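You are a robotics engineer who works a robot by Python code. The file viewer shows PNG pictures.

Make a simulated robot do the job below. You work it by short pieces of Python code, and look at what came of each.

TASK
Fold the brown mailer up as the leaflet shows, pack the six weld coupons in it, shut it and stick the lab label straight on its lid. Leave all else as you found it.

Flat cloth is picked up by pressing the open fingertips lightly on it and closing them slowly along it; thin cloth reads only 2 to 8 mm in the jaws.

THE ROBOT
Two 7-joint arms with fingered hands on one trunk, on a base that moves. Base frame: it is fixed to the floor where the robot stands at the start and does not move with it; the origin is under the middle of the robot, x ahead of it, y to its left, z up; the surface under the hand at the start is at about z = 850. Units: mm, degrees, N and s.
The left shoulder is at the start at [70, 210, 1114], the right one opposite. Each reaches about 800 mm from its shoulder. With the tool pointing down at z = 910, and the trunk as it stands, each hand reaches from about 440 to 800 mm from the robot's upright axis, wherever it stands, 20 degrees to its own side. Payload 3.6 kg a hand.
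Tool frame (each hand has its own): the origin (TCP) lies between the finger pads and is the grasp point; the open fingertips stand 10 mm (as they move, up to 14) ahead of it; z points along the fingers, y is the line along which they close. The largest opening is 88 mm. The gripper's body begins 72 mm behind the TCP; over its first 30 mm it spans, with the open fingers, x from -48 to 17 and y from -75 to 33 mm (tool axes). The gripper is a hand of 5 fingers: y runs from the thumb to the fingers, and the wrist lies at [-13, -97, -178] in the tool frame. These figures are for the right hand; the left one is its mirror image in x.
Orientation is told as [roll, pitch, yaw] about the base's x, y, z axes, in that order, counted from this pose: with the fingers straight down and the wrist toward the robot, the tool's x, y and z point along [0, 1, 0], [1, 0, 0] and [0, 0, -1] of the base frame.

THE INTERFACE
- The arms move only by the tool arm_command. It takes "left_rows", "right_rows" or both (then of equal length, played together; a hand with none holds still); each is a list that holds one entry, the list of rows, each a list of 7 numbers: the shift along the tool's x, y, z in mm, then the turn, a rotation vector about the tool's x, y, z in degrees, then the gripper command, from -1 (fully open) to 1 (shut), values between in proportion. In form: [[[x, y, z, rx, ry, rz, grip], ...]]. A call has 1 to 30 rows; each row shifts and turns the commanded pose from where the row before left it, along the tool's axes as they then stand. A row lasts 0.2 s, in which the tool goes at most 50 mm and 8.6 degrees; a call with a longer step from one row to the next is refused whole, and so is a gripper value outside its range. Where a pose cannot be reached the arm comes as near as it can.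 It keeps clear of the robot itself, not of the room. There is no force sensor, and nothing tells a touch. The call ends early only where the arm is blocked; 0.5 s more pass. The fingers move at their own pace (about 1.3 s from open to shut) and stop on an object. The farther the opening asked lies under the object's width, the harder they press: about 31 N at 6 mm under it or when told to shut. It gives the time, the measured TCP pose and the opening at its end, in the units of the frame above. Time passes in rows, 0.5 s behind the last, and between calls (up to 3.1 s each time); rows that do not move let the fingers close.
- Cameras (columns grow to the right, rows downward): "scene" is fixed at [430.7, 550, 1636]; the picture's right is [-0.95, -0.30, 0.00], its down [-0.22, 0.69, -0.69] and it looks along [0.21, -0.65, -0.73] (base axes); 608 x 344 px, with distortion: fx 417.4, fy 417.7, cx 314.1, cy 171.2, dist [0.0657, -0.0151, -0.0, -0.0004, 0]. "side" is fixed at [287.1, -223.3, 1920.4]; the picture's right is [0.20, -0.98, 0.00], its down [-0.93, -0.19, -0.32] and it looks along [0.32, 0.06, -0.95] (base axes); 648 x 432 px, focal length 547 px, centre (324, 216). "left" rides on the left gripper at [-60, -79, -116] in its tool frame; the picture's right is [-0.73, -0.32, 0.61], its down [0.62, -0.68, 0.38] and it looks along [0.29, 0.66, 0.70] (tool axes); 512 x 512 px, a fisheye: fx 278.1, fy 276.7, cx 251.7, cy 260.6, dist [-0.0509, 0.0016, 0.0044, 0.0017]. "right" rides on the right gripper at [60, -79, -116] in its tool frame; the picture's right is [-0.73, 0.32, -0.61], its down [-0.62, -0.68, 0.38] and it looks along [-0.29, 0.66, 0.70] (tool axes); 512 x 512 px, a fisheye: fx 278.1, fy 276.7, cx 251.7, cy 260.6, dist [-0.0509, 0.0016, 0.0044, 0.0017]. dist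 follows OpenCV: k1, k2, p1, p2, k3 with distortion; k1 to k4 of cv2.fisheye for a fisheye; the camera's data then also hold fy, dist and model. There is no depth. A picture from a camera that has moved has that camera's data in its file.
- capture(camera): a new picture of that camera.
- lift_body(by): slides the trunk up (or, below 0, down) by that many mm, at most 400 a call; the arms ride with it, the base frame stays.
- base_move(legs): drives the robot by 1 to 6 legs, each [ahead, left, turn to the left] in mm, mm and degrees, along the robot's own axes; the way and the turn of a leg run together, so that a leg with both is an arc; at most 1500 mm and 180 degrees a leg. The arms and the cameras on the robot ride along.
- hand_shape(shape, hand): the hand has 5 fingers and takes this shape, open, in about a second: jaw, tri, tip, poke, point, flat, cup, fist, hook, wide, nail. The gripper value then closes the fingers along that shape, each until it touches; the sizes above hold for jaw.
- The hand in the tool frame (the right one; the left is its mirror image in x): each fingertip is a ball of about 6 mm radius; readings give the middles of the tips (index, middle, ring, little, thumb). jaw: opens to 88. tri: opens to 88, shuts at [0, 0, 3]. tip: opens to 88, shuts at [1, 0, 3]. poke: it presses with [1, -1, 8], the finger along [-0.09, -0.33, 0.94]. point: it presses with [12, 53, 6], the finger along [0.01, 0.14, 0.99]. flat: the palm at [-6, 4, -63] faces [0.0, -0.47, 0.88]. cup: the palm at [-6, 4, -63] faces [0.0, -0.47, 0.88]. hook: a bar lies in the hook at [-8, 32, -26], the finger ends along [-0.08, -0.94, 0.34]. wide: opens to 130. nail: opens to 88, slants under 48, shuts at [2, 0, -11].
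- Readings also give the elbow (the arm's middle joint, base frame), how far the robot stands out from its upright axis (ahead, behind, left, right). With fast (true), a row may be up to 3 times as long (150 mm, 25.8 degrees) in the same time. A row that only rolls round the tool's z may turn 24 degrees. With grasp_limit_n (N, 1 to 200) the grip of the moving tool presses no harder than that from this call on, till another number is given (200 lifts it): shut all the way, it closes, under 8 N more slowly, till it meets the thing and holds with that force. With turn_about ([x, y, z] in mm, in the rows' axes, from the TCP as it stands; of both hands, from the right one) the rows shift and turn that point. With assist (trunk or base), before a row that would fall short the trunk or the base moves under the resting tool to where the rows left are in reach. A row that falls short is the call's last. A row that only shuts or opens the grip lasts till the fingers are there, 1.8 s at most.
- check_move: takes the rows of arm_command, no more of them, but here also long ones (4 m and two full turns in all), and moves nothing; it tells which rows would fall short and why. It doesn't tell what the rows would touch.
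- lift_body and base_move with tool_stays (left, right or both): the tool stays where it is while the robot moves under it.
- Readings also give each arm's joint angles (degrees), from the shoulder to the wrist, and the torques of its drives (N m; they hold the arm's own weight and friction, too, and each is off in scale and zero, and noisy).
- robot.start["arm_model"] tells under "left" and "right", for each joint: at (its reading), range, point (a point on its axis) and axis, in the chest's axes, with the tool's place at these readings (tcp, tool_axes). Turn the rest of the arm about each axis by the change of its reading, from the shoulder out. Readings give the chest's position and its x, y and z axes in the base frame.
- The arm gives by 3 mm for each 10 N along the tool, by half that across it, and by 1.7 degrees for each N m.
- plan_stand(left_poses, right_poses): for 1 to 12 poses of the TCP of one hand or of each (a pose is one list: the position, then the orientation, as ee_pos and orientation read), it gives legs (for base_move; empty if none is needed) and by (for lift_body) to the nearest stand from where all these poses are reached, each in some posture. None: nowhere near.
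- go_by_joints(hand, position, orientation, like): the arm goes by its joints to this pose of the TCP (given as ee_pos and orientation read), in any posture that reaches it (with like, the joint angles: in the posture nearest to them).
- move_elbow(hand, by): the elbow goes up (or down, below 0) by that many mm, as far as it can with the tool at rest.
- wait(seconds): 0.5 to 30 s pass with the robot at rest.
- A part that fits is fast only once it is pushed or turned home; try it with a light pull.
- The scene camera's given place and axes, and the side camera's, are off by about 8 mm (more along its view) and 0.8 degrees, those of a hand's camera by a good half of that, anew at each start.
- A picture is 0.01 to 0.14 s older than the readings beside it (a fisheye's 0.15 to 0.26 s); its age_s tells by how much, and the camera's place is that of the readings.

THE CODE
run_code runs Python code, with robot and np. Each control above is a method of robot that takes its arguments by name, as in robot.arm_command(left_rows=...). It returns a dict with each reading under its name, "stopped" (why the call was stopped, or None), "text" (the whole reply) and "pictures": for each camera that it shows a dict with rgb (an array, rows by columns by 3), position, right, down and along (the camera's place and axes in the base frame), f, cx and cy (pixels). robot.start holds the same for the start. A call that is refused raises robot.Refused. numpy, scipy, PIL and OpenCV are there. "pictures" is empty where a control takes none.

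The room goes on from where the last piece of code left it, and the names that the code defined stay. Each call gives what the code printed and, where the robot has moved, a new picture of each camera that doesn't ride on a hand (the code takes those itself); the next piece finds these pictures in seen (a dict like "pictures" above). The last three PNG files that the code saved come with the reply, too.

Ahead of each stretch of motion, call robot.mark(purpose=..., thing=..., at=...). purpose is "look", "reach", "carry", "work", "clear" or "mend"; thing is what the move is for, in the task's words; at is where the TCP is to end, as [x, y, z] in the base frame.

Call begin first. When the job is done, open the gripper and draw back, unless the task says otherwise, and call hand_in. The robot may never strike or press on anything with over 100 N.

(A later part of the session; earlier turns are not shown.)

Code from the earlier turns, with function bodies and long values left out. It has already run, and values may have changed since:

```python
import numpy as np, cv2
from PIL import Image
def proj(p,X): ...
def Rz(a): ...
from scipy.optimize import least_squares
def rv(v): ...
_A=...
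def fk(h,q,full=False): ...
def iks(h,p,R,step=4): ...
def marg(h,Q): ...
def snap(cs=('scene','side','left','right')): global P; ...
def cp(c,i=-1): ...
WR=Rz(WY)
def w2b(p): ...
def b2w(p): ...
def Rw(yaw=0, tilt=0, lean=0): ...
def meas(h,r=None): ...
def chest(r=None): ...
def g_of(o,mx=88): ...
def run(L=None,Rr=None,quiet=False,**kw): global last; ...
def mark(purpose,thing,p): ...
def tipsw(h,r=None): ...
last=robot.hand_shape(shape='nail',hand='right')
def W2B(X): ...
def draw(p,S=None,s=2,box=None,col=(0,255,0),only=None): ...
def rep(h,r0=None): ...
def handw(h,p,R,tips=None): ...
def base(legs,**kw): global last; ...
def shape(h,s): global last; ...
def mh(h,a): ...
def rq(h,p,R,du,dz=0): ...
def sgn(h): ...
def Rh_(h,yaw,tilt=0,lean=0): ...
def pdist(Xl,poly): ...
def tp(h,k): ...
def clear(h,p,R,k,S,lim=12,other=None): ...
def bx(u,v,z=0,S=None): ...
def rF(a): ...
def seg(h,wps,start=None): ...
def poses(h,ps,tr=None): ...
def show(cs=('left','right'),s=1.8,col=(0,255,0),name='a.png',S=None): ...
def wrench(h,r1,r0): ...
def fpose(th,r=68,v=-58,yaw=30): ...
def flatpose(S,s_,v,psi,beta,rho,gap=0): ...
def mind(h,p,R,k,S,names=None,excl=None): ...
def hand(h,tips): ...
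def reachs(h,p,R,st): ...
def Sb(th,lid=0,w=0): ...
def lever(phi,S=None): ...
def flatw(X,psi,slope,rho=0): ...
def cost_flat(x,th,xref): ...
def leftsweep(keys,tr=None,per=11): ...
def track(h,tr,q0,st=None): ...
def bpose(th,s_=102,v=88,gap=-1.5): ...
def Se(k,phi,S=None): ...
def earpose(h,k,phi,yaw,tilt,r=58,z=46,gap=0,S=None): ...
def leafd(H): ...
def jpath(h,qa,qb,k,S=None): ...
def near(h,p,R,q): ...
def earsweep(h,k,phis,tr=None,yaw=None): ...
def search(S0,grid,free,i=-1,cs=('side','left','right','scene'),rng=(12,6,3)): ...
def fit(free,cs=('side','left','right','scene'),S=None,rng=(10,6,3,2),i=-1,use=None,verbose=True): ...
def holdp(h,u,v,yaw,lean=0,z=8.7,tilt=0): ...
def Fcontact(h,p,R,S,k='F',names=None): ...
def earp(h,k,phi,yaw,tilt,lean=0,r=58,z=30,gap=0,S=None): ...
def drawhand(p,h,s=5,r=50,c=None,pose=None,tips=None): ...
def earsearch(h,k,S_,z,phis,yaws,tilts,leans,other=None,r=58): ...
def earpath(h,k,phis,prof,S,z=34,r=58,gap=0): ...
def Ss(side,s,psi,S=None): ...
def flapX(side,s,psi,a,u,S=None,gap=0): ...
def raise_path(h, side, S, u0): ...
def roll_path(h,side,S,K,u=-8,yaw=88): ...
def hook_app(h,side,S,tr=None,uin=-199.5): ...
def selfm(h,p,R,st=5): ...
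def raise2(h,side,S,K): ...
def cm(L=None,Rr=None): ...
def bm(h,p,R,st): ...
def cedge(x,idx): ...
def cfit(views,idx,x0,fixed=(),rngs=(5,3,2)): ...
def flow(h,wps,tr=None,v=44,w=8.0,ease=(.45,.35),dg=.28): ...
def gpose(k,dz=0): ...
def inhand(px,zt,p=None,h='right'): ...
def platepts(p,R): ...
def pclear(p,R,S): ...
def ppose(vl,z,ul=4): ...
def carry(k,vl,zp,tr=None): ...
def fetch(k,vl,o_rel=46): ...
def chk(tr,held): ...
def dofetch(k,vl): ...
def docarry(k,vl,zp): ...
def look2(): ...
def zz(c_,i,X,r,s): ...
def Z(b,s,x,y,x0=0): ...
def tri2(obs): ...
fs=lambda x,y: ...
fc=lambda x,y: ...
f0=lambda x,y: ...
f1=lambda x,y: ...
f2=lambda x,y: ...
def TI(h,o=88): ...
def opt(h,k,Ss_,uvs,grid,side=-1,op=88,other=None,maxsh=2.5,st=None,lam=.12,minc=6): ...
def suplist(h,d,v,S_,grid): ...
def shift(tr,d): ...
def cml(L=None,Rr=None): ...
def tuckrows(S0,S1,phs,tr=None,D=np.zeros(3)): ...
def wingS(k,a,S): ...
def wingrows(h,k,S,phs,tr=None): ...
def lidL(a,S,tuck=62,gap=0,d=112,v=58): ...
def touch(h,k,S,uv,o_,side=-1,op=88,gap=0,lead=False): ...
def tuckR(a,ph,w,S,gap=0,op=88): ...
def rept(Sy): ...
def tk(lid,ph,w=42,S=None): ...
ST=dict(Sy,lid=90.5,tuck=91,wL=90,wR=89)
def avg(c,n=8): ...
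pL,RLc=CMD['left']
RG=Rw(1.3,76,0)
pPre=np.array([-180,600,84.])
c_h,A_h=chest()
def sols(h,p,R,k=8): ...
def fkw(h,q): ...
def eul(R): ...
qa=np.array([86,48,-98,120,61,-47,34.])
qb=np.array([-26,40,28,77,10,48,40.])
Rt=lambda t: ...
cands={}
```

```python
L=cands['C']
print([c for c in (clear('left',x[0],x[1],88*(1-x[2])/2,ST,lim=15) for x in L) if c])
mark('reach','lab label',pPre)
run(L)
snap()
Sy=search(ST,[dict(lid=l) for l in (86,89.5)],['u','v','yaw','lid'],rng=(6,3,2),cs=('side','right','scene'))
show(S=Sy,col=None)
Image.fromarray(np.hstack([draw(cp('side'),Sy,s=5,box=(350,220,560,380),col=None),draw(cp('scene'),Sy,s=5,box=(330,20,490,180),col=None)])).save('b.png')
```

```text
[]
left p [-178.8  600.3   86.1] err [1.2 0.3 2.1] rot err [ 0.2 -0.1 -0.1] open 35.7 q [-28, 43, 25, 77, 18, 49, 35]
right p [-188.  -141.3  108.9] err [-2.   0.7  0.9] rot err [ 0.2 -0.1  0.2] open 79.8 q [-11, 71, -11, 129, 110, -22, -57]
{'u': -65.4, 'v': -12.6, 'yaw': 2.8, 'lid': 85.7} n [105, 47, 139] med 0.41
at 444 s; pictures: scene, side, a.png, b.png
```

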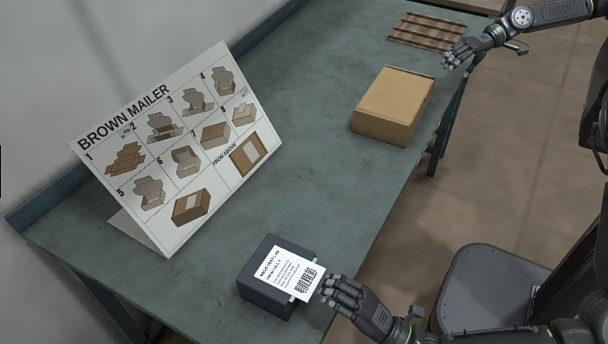

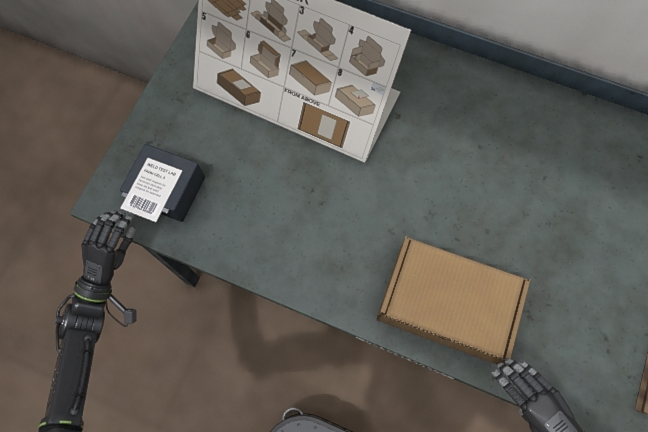

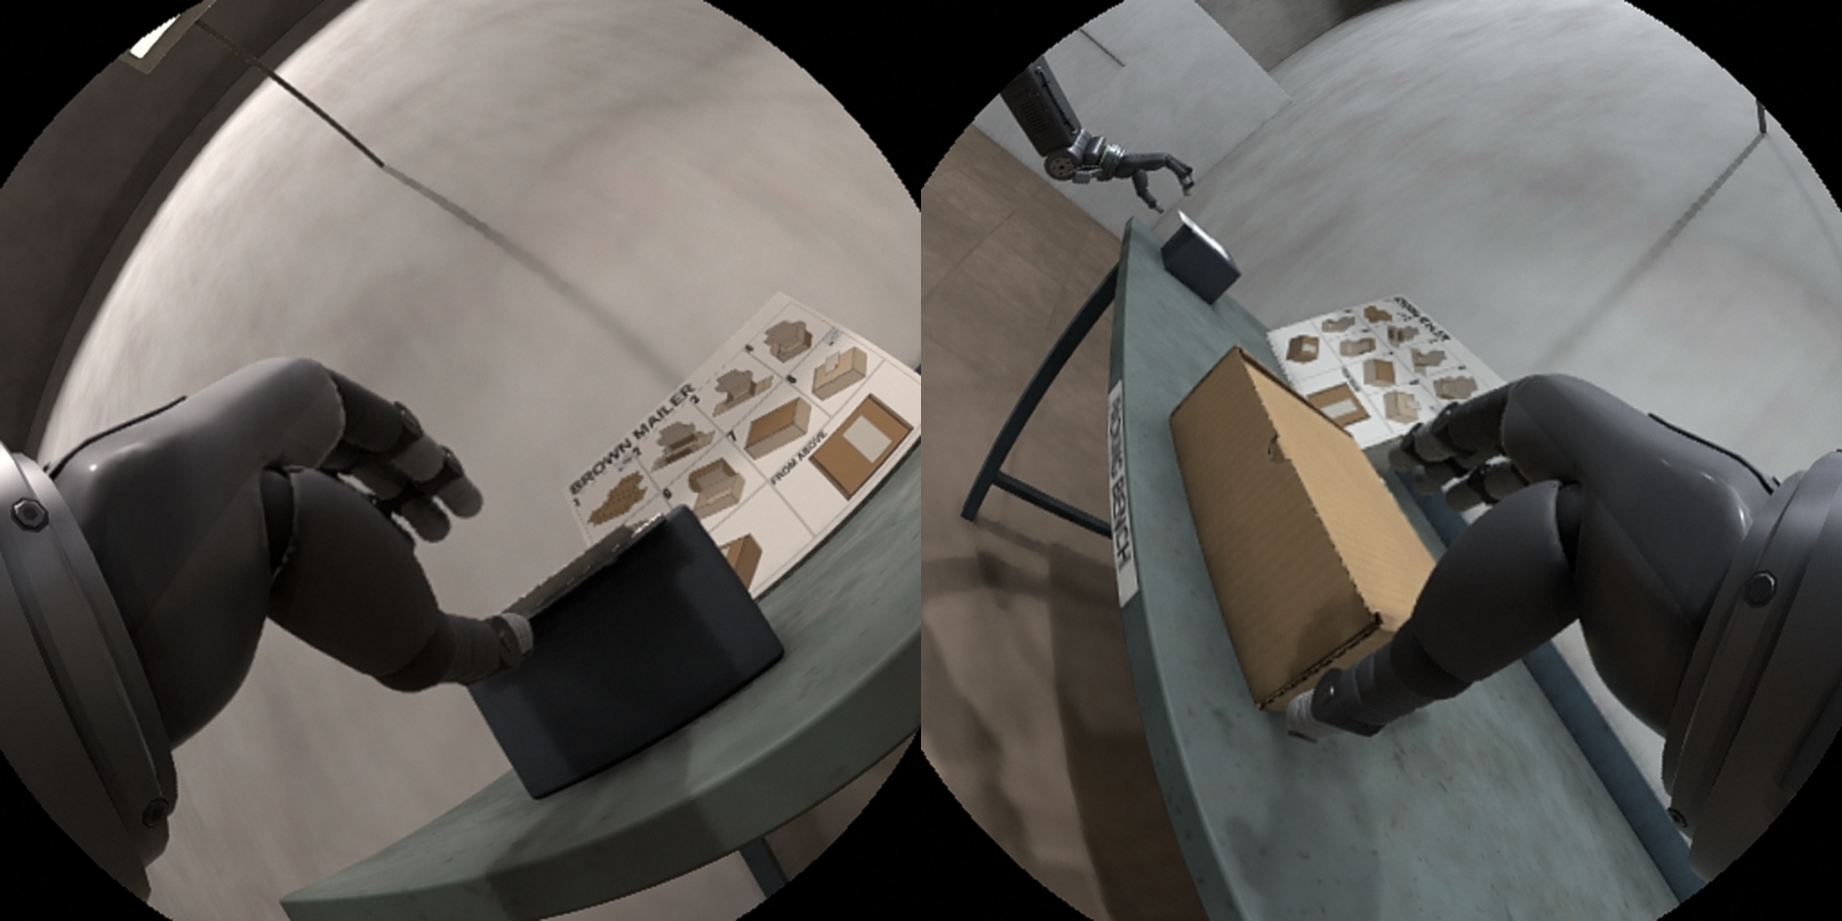

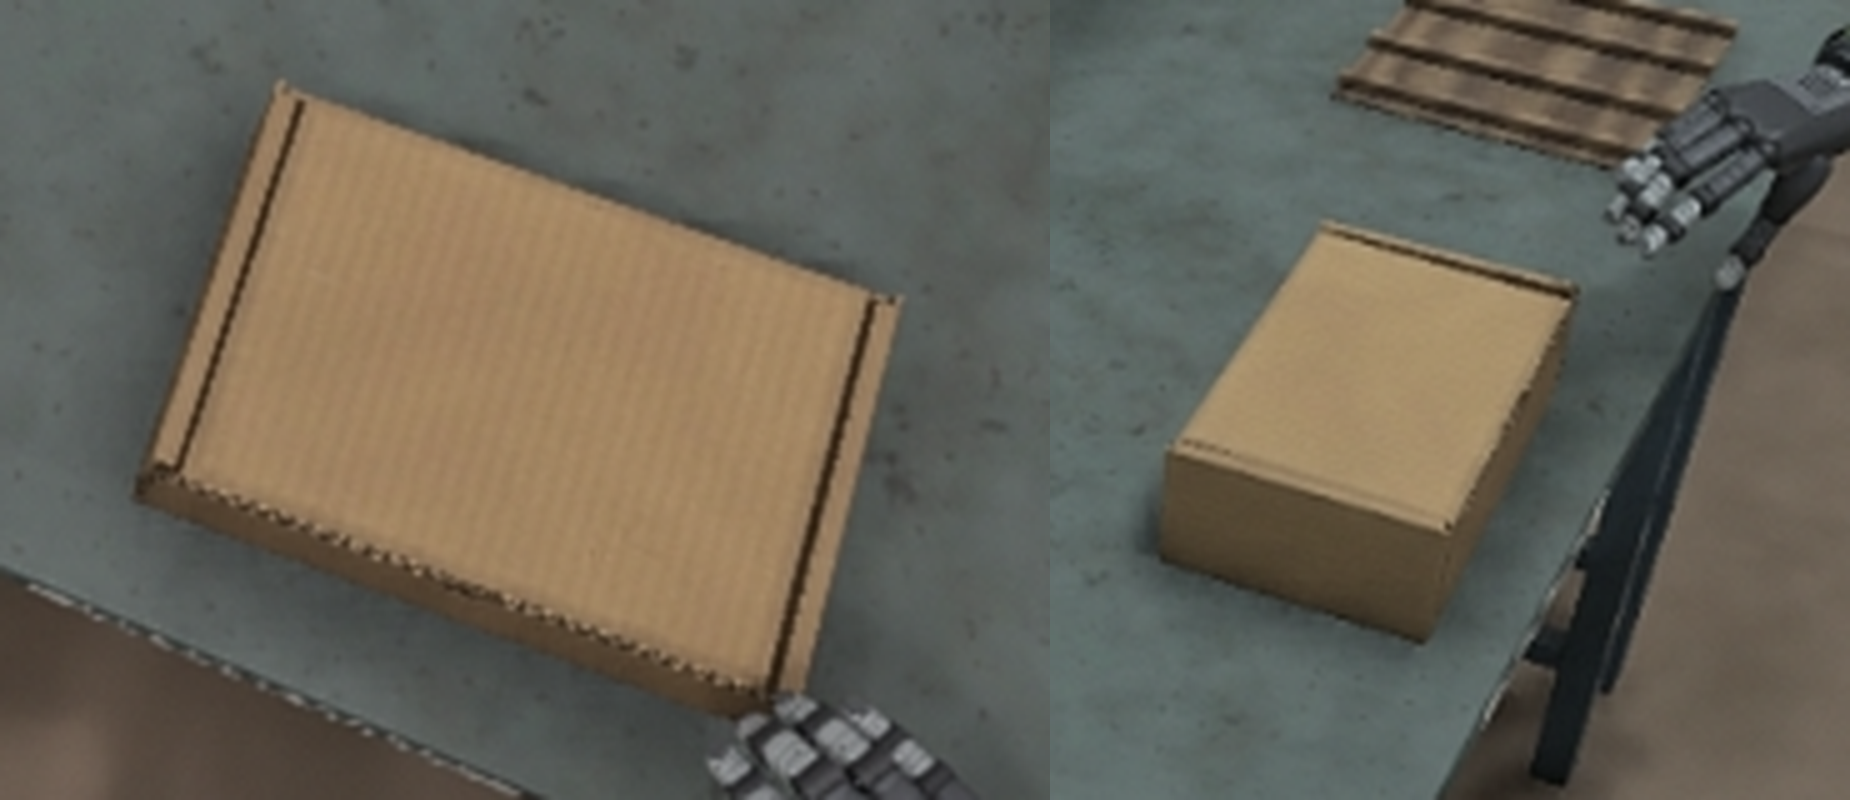

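```python
LB=np.array([(-37,640,75.5),(-36,563,75.5),(-151,560,75.5),(-152,638,75.5)])
def ov(p,box,s,polys=(),ptsw=(),gam=1.0):
    im=draw(p,ST,s=s,box=box,col=None); im=(255*(im/255.)**gam).astype(np.uint8).copy()
    for poly,col in polys:
        for a,b in zip(poly,np.roll(poly,-1,0)):
            X=np.linspace(a,b,max(2,int(np.linalg.norm(a-b)/5)))
            for q in (proj(p,W2B(X))-box[:2]+.5)*s: cv2.circle(im,(int(q[0]),int(q[1])),1,col,-1)
    for X in ptsw:
        q=(proj(p,W2B(np.array([X])))[0]-box[:2]+.5)*s; cv2.circle(im,(int(q[0]),int(q[1])),3,(255,0,0),-1)
    return im
tw=tipsw('left')
Image.fromarray(ov(avg('left',4),(220,240,420,400),7,[(LB,(0,255,0))],tw,gam=.6)).save('a.png')
Image.fromarray(np.hstack([ov(avg('side',4),(75,150,195,270),7,[(LB,(0,255,0))],tw),ov(avg('scene',4),(250,220,370,340),7,[(LB,(0,255,0))],tw)])).save('b.png')
Image.fromarray(ov(avg('right',4),(100,70,200,170),9,[(LB,(0,255,0))],tw)).save('c.png')
```

```text
at 448 s; pictures: a.png, b.png, c.png
```

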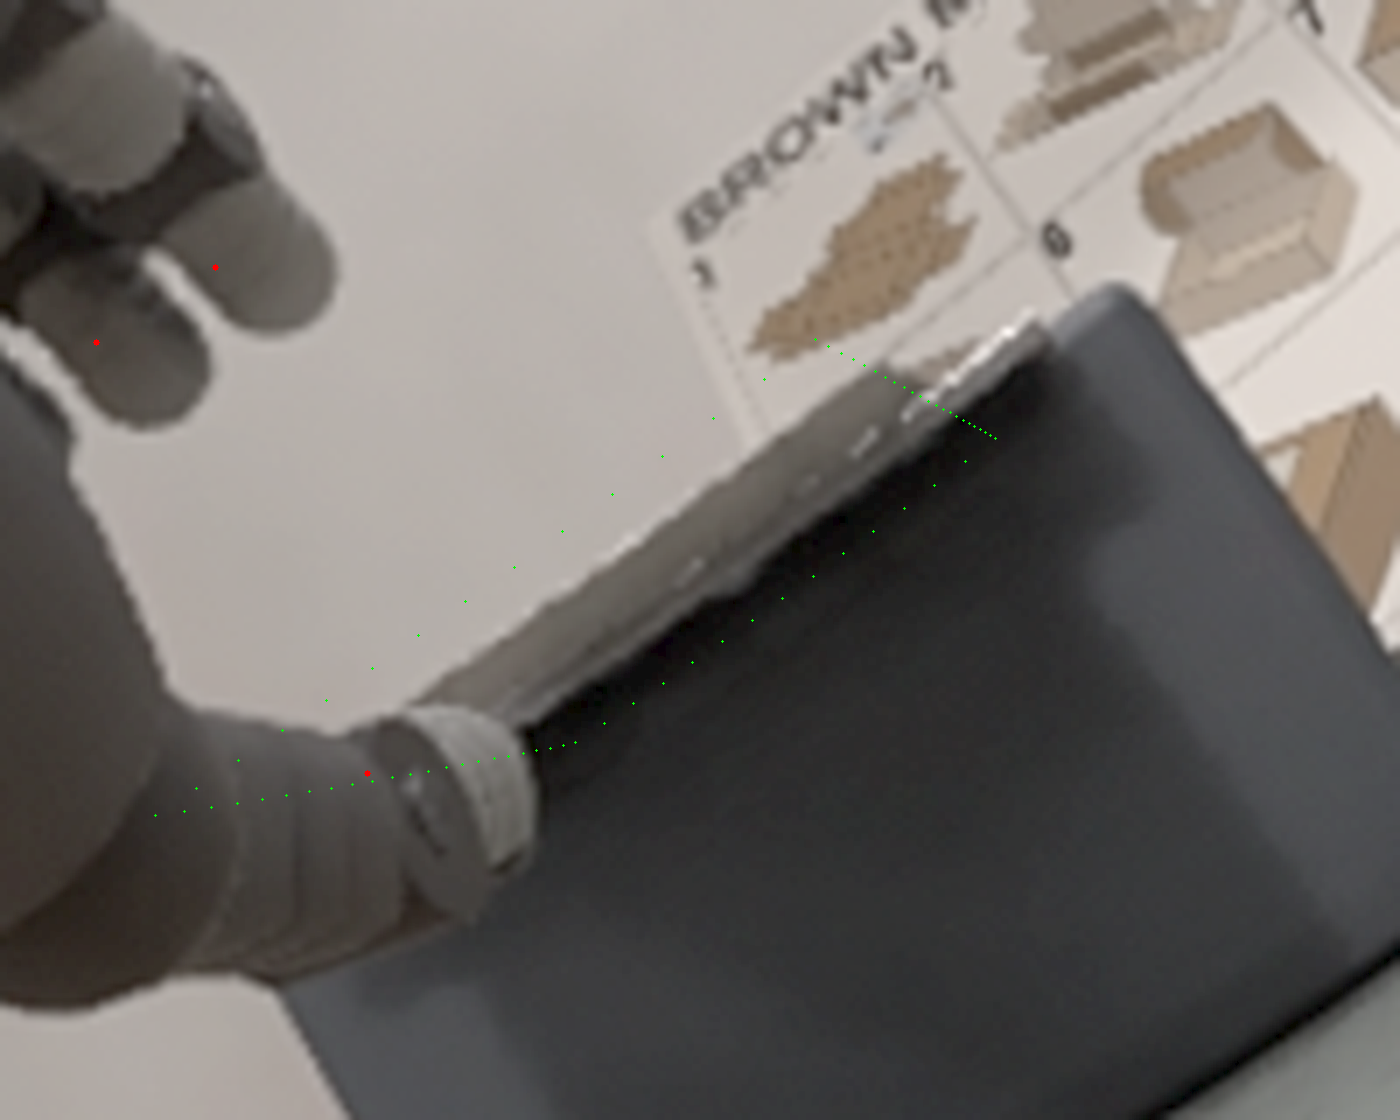

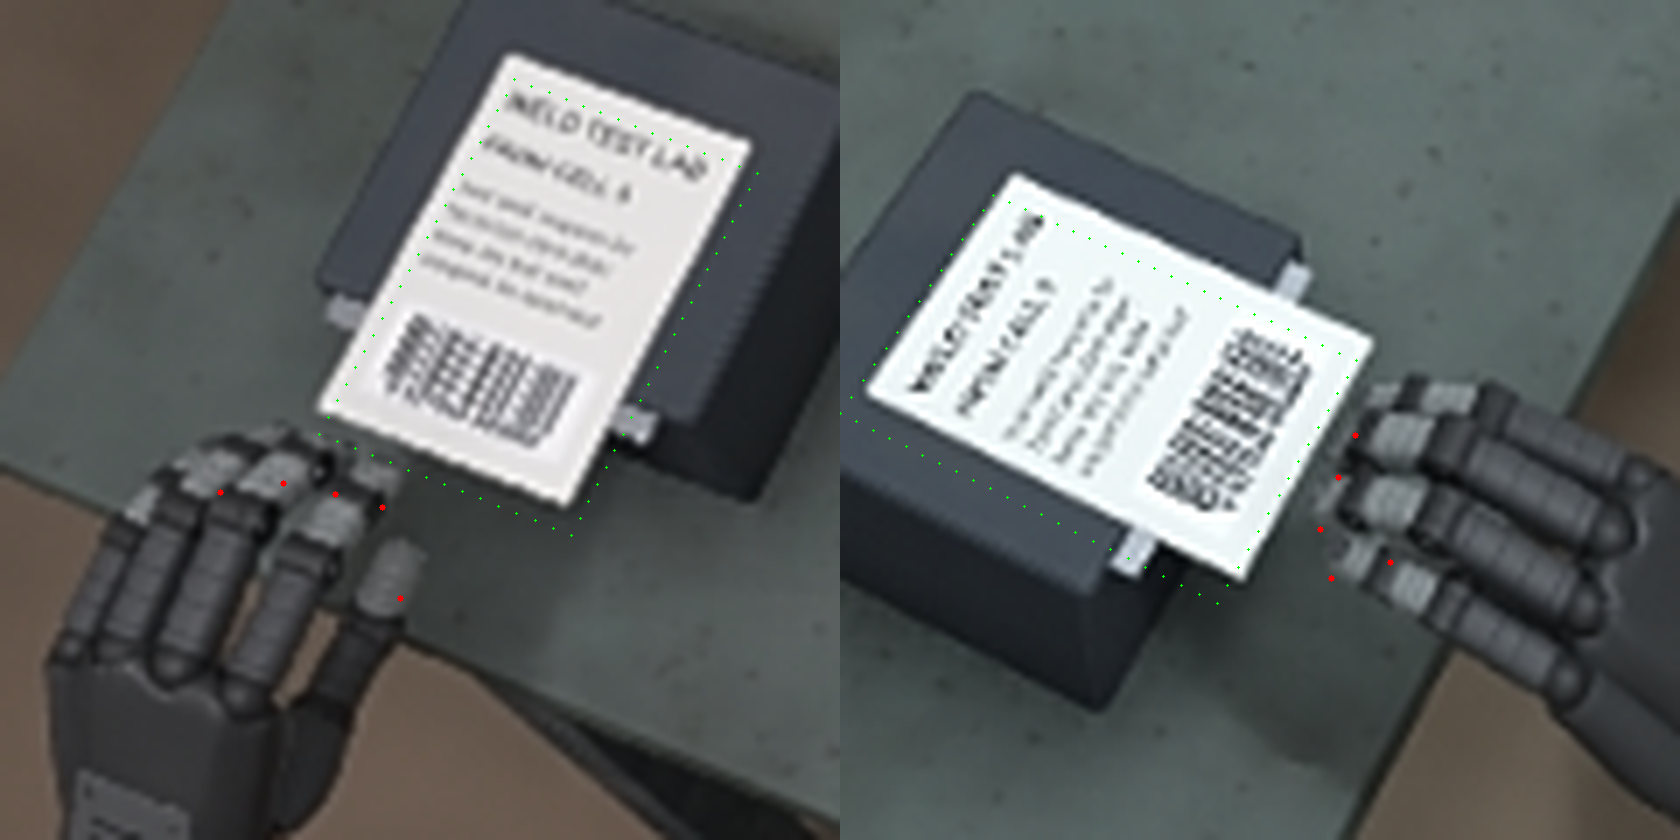

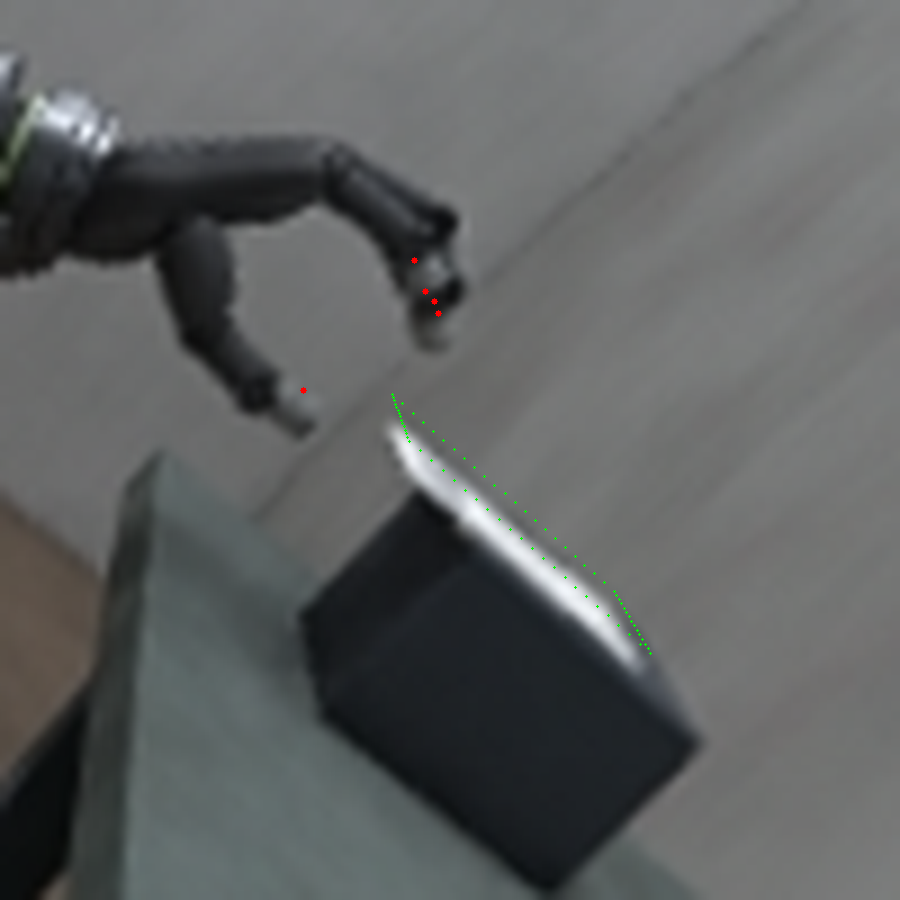

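```python
def avg(c,n=4):
    p=dict(cp(c)); p['rgb']=np.mean([robot.capture(camera=c)['pictures'][c]['rgb'].astype(float) for _ in range(n)],0).round().astype(np.uint8); return p
Image.fromarray(ov(cp('left'),(220,240,420,400),7,[(LB,(0,255,0))],tw,gam=.6)).save('a.png')
Image.fromarray(np.hstack([ov(cp('side'),(75,150,195,270),7,[(LB,(0,255,0))],tw),ov(cp('scene'),(250,220,370,340),7,[(LB,(0,255,0))],tw)])).save('b.png')
Image.fromarray(ov(cp('right'),(100,70,200,170),9,[(LB,(0,255,0))],tw)).save('c.png')
print(tri2([(cp('left'),(220+880/7-.5,240+365/7-.5)),(cp('side'),(75+568/7-.5,150+507/7-.5)),(cp('scene'),(250+(1375-840)/7-.5,220+343/7-.5))]))
print(tri2([(cp('left'),(220+1040/7-.5,240+320/7-.5)),(cp('side'),(75+646/7-.5,150+443/7-.5)),(cp('scene'),(250+(1311-840)/7-.5,220+268/7-.5))]))
```

```text
(array([-150.14698928,  560.23977398,   73.77508841]), [0.5, 0.5, 0.2])
(array([-124.52486842,  548.70470019,   73.33946128]), [0.4, 1.1, 1.1])
at 448 s; pictures: a.png, b.png, c.png
```

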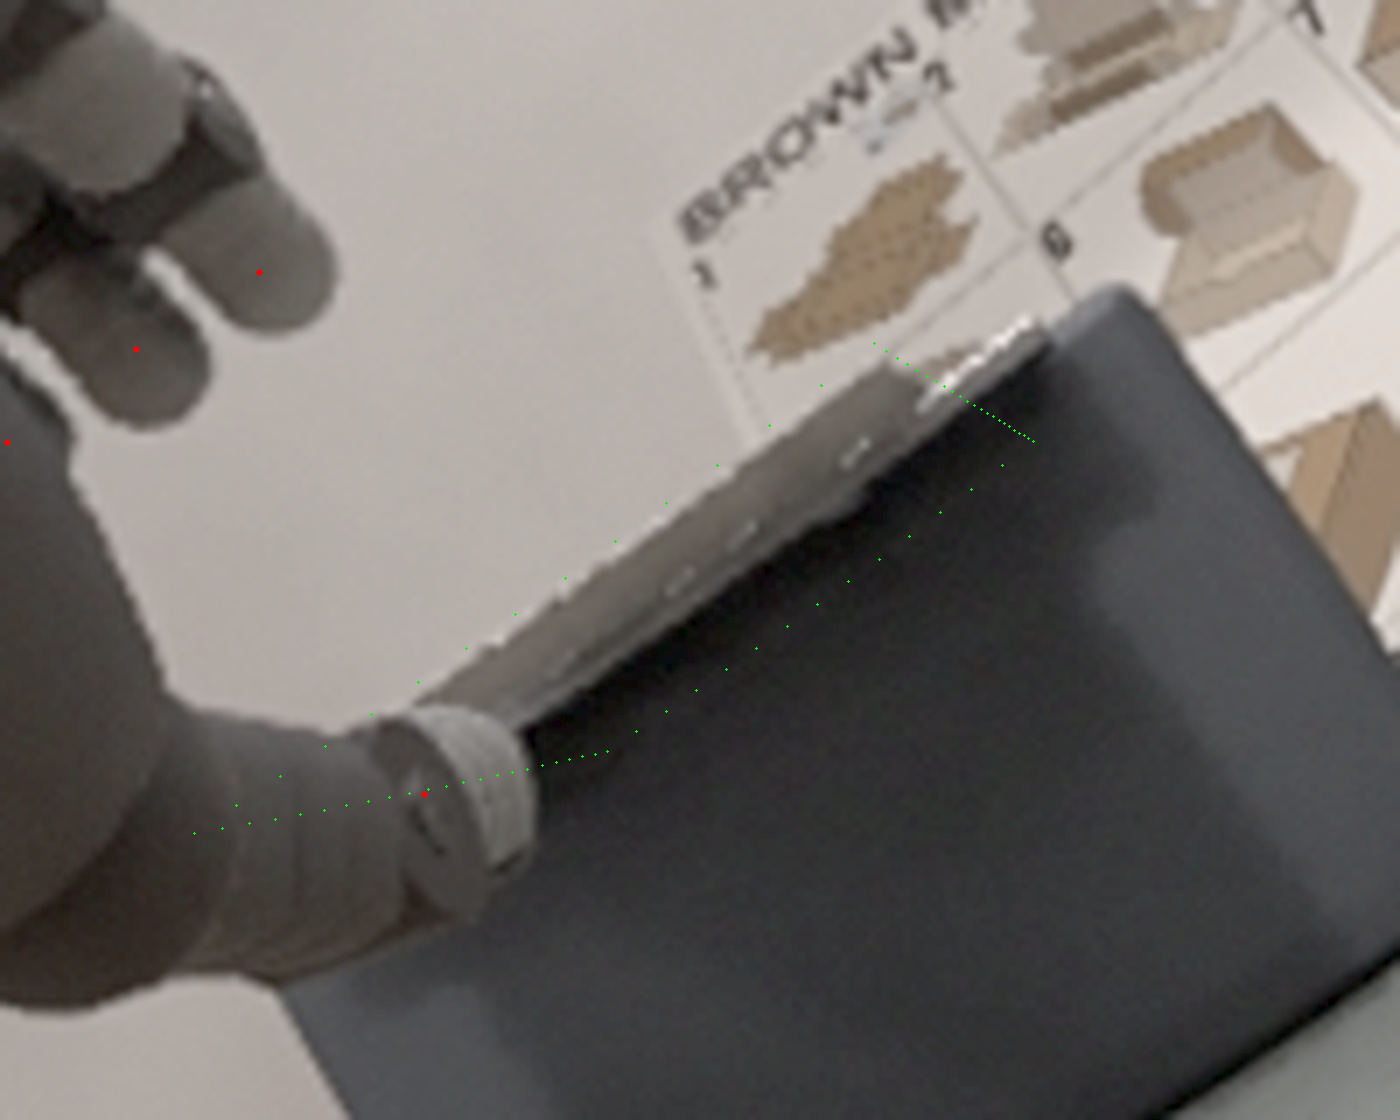

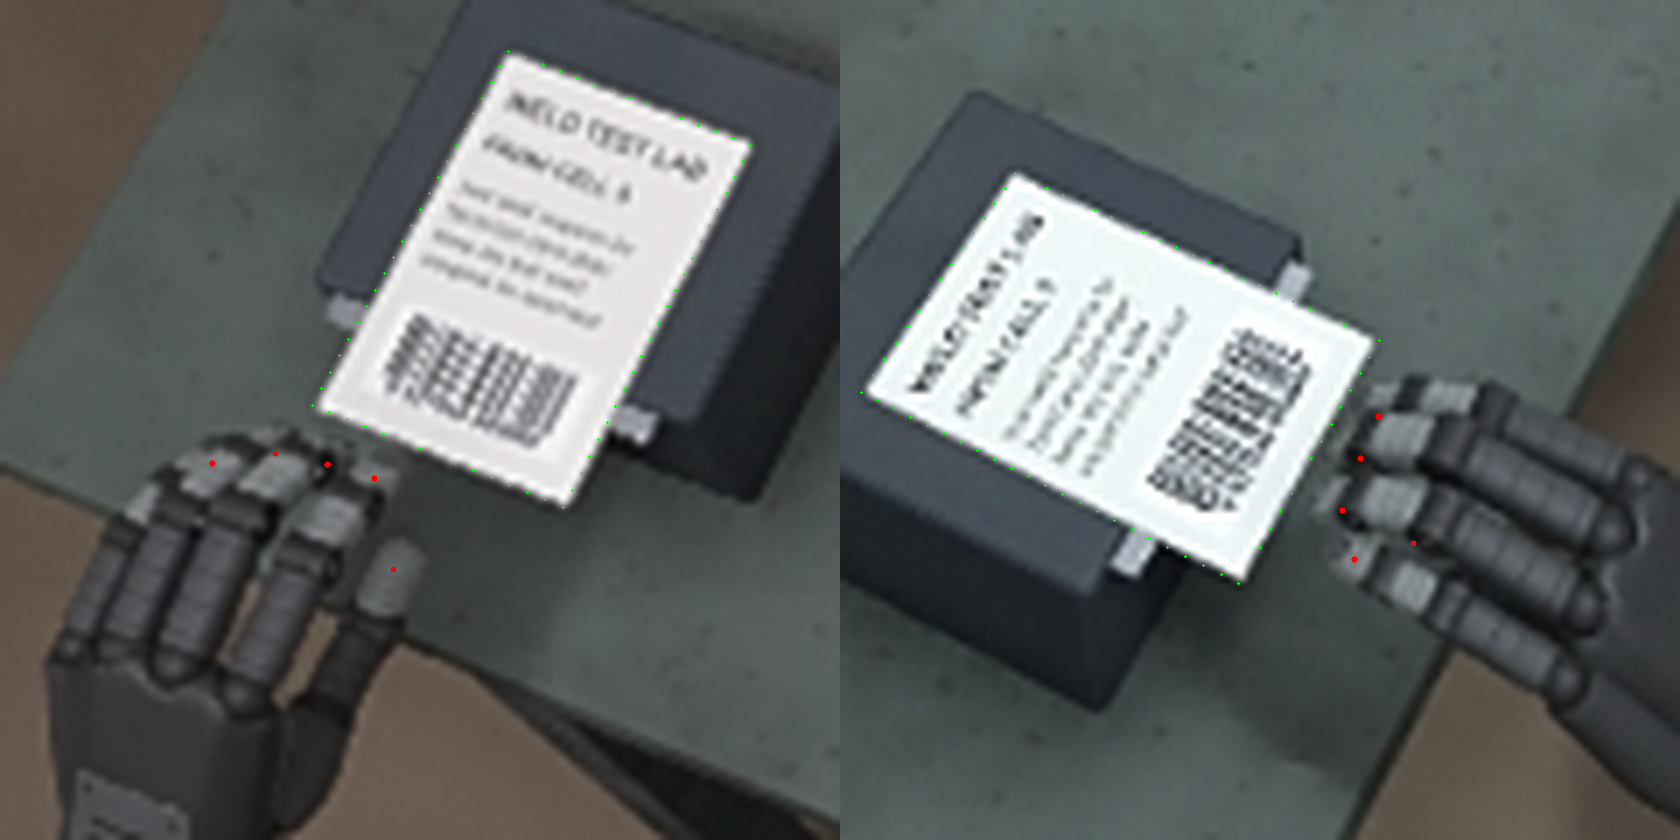

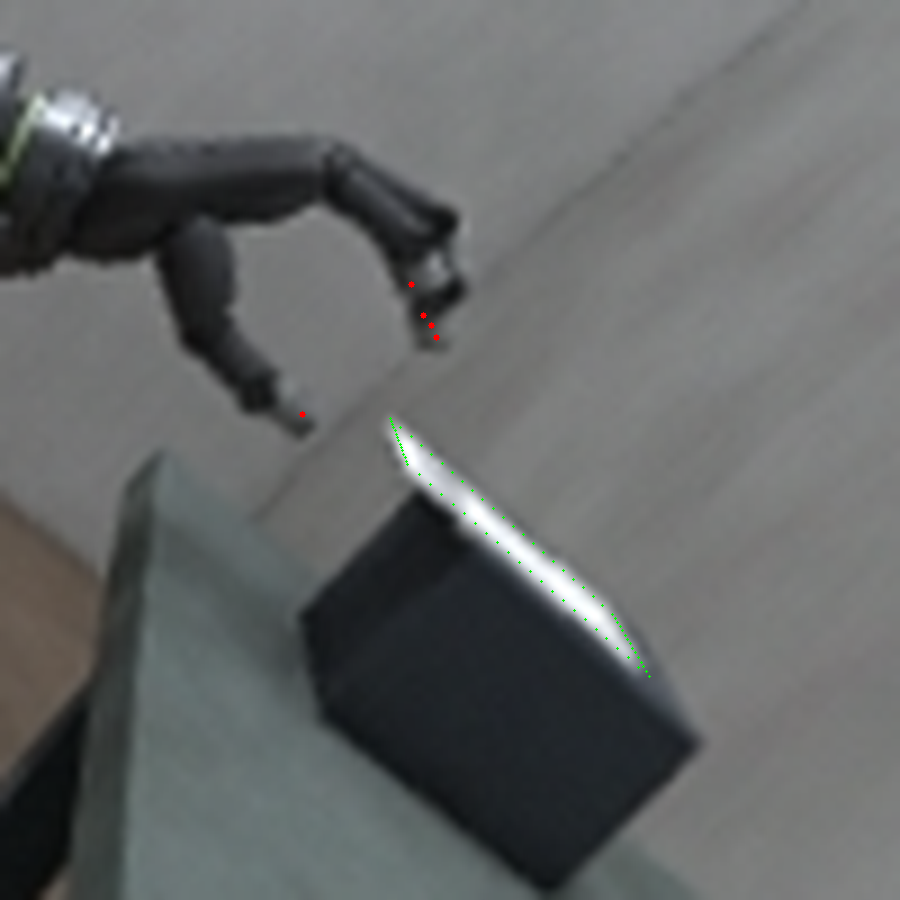

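```python
pG=np.array([-139.3,598.9,73.8])
L=flow('left',[(np.array([-158,599.2,75.]),RG,g_of(28)),(pG,RG,g_of(18))],v=16,ease=(.5,.4))
L+=[(pG,RG,g_of(18)),(pG,RG,1.0)]
print([x[0].round(0).tolist() for x in L],cml(L))
mark('reach','lab label',pG)
run(L,grasp_limit_n=15); print(last['left_fingertips'], tipsw('left').round(1))
snap()
def look3(tw=()):
    Image.fromarray(ov(cp('left'),(170,200,450,420),5,[],tw,gam=.6)).save('a.png')
    Image.fromarray(np.hstack([ov(cp('side'),(85,130,205,250),6,[(LB,(0,255,0))],tw),ov(cp('scene'),(240,220,360,340),6,[(LB,(0,255,0))],tw),ov(cp('right'),(110,70,190,160),8,[],tw)])).save('b.png')
look3()
```

```text
[[-173.0, 600.0, 80.0], [-158.0, 599.0, 75.0], [-146.0, 599.0, 74.0], [-139.0, 599.0, 74.0], [-139.0, 599.0, 74.0], [-139.0, 599.0, 74.0]] ['every row is in reach']
left p [-138.6  600.1   75.3] err [0.7 1.2 1.5] rot err [ 0.2 -0.3 -0.3] open 0.1 q [-18, 44, 18, 70, 16, 49, 34]
right p [-188.  -141.4  108.9] err [-2.   0.6  0.9] rot err [ 0.2 -0.1  0.2] open 79.8 q [-11, 71, -11, 129, 110, -22, -57]
[[-7.0, 3.7, 3.5], [9.3, 5.0, 2.6], [23.0, 4.3, 0.0], [35.3, 1.6, -10.2], [-0.7, -4.0, 1.8]] [[-134.2  593.2   78. ]
 [-135.   609.5   79.6]
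 [-137.9  623.1   79.6]
 [-148.7  635.3   79.4]
 [-137.7  599.5   71. ]]
at 453 s; pictures: scene, side, a.png
```

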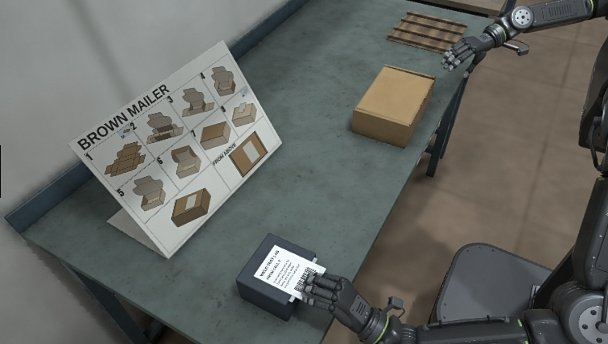

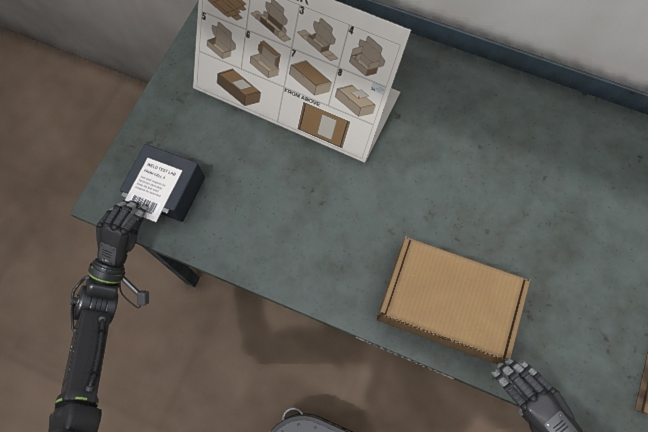

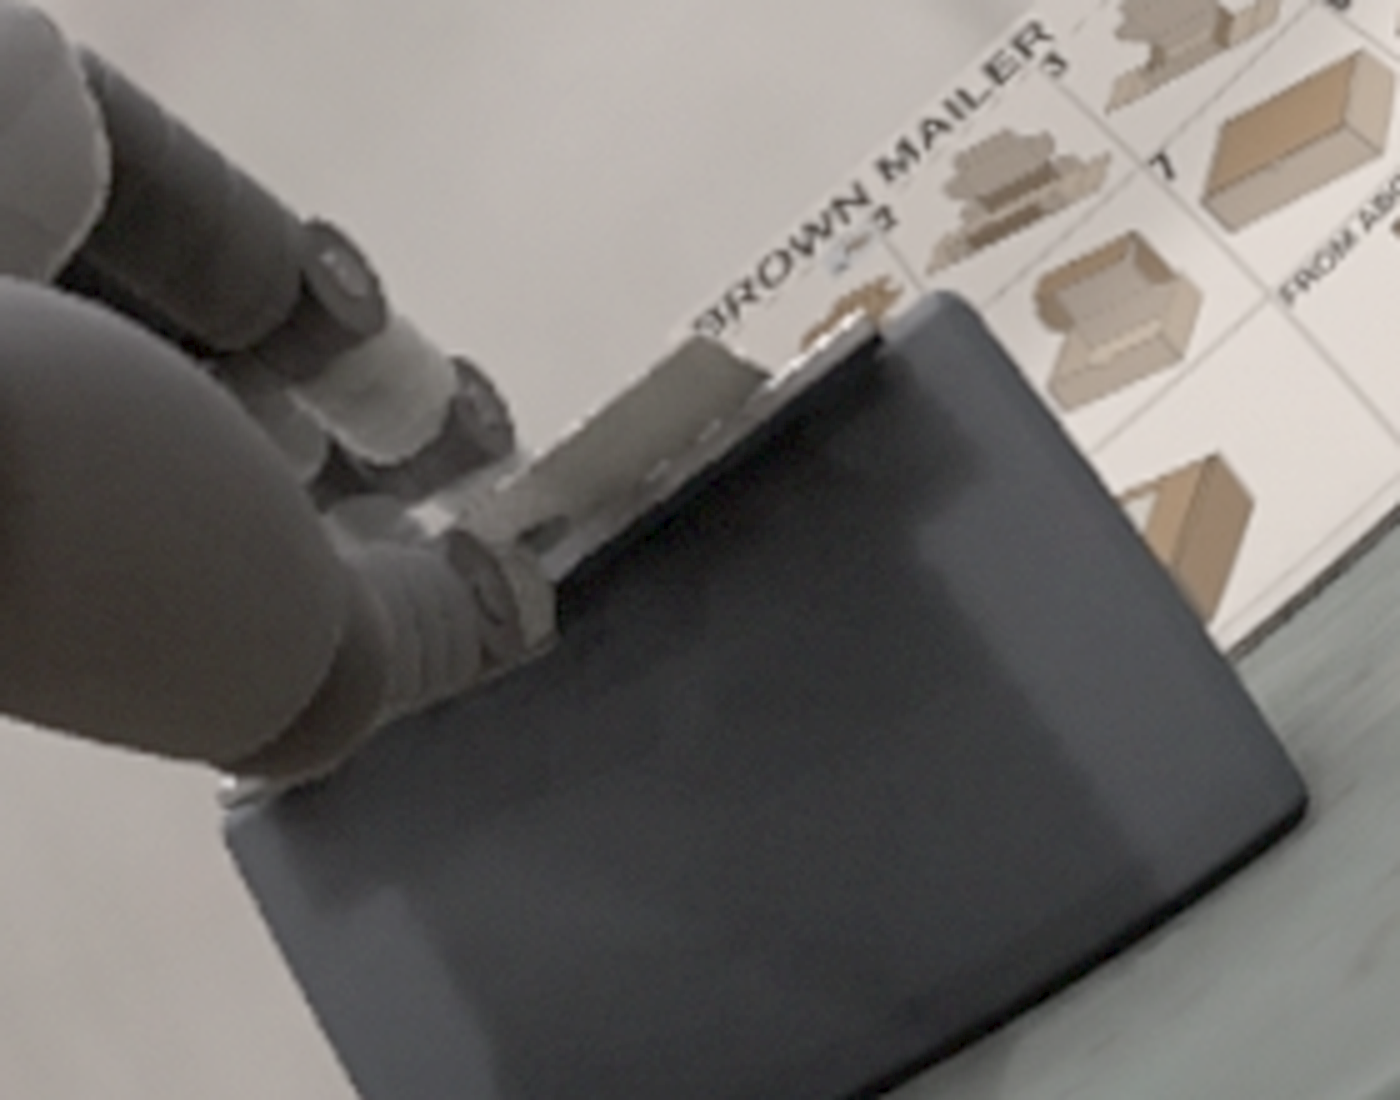

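```python
def look3(tw=()):
    Image.fromarray(ov(cp('left'),(170,160,490,420),4,[],tw,gam=.6)).save('a.png')
    Image.fromarray(np.hstack([ov(cp('side'),(85,130,205,250),5,[(LB,(0,255,0))],tw),ov(cp('scene'),(240,210,360,330),5,[(LB,(0,255,0))],tw),ov(cp('right'),(110,60,200,160),6,[],tw)])).save('b.png')
L=flow('left',[(pG+[-1,0,10],RG),(pG+[-3,-2,34],RG)],v=9,ease=(.35,.6))
print(len(L),cml(L))
mark('carry','lab label',L[-1][0])
r0=last
run(L); print(last['left_fingertips']); rep('left',r0)
snap(); look3()
```

```text
6 ['every row is in reach']
left p [-140.8  595.9  107.8] err [ 1.5 -1.   0. ] rot err [ 0.2 -0.1 -0.3] open 0.1 q [-23, 45, 23, 78, 18, 44, 35]
right p [-188.  -141.3  109. ] err [-2.   0.7  1. ] rot err [ 0.2 -0.1  0.2] open 79.8 q [-11, 71, -11, 129, 110, -22, -57]
[[-7.0, 3.7, 3.5], [8.6, 3.7, 3.7], [22.6, 3.2, -1.0], [35.0, 0.6, -10.3], [-0.7, -4.0, 1.8]]
left tips [[-136.4, 589.0, 110.5], [-140.0, 595.3, 103.5]] F [0.2 2.1 4.3]
at 457 s; pictures: scene, side, a.png, b.png
```

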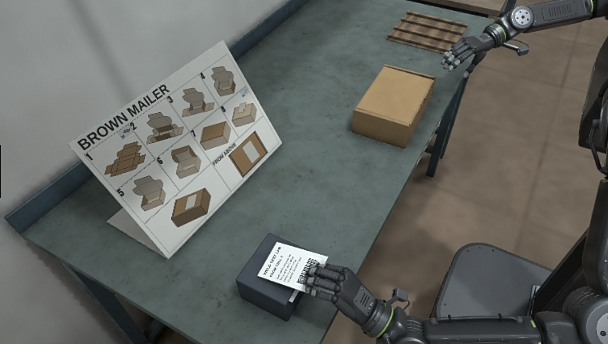

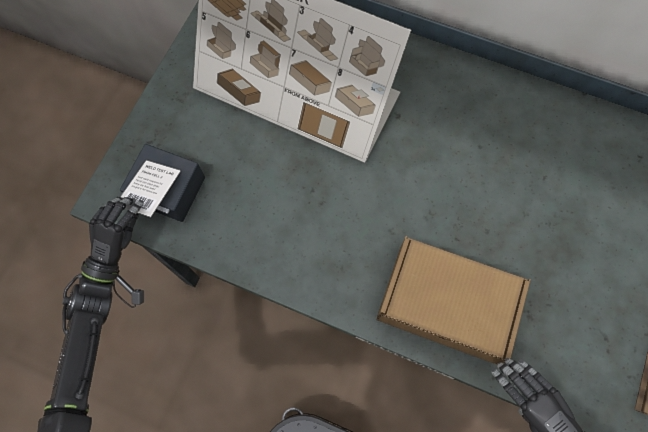

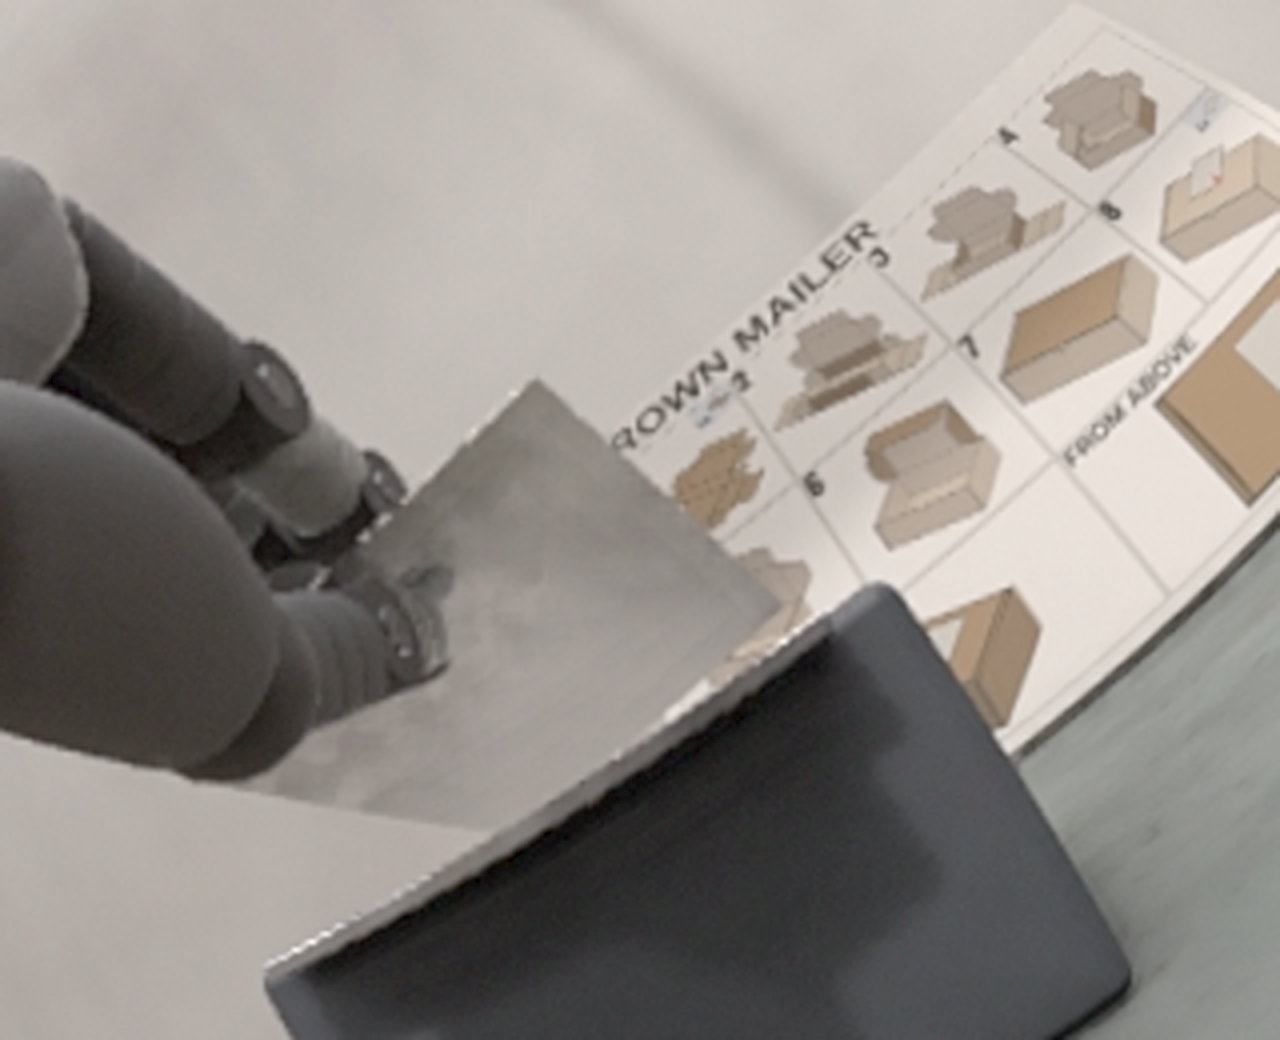

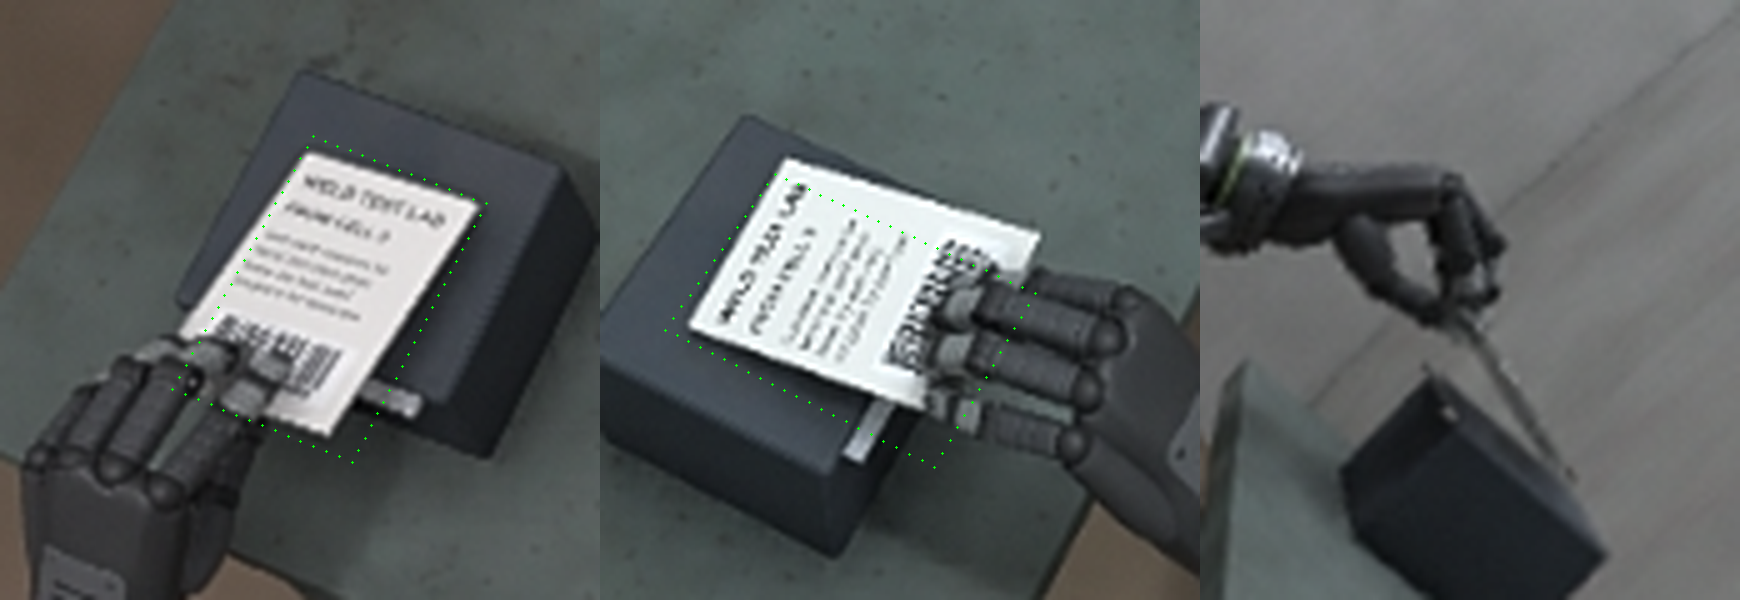

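```python
def px(x,y,o,s,dx=0): return (o[0]+(x-dx)/s-.5,o[1]+y/s-.5)
LW,LL=76.,114.
LC=np.array([(LL/2,LW/2,0),(LL/2,-LW/2,0),(-LL/2,-LW/2,0),(-LL/2,LW/2,0)]) # BL BR FR FL
def labpose(obs,x0):
    def rs(x):
        X=LC@rv(x[3:6]).T+x[:3]; r=[]
        for c,k,uv in obs:
            p=cp(c); XB=W2B(X[k:k+1]); r+=list((proj(p,XB)[0]-uv)*(np.linalg.norm(XB[0]-p['position'])/p['f'])**.5)
        return np.array(r)
    so=least_squares(rs,x0); return so.x,np.round(so.fun,1)
ob=[('side',0,px(306,152,(85,130),5)),('side',1,px(483,203,(85,130),5)),('side',2,px(328,437,(85,130),5)),
    ('scene',1,px(785,157,(240,210),5,600)),('scene',0,px(688,326,(240,210),5,600)),('scene',2,px(1043,231,(240,210),5,600)),
    ('left',2,px(538,378,(170,160),4)),('left',1,px(784,607,(170,160),4))]
xl,rr_=labpose(ob,[-95,596,95,0,14,1]); print(xl.round(1),rr_)
pl,Rl=meas('left'); Xl=LC@rv(xl[3:6]).T+xl[:3]; print(Xl.round(1)); print(((Xl-pl)@Rl).round(1))
Image.fromarray(ov(cp('left'),(170,160,490,420),4,[(Xl,(0,255,0))],gam=.6)).save('a.png')
Image.fromarray(np.hstack([ov(cp('side'),(85,130,205,250),5,[(Xl,(0,255,0))]),ov(cp('scene'),(240,210,360,330),5,[(Xl,(0,255,0))]),ov(cp('right'),(110,60,200,160),6,[(Xl,(0,255,0))])])).save('b.png')
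```

```text
[-98.5 596.3  97.9  -5.8  13.6   2.8] [ 0.4  0.1 -1.4  0.3  0.2 -0.9  0.5  0.   0.1 -0.4 -0.1  0.1  0.3  0.1
 -0.  -0. ]
[[ -45.4  636.1   80.8]
 [ -40.9  560.6   87.9]
 [-151.6  556.5  114.9]
 [-156.1  632.   107.8]]
[[ 38.4  -3.2  99.8]
 [-37.1   4.7 101.1]
 [-39.2   4.2 -12.9]
 [ 36.4  -3.7 -14.2]]
at 457 s; pictures: a.png, b.png
```

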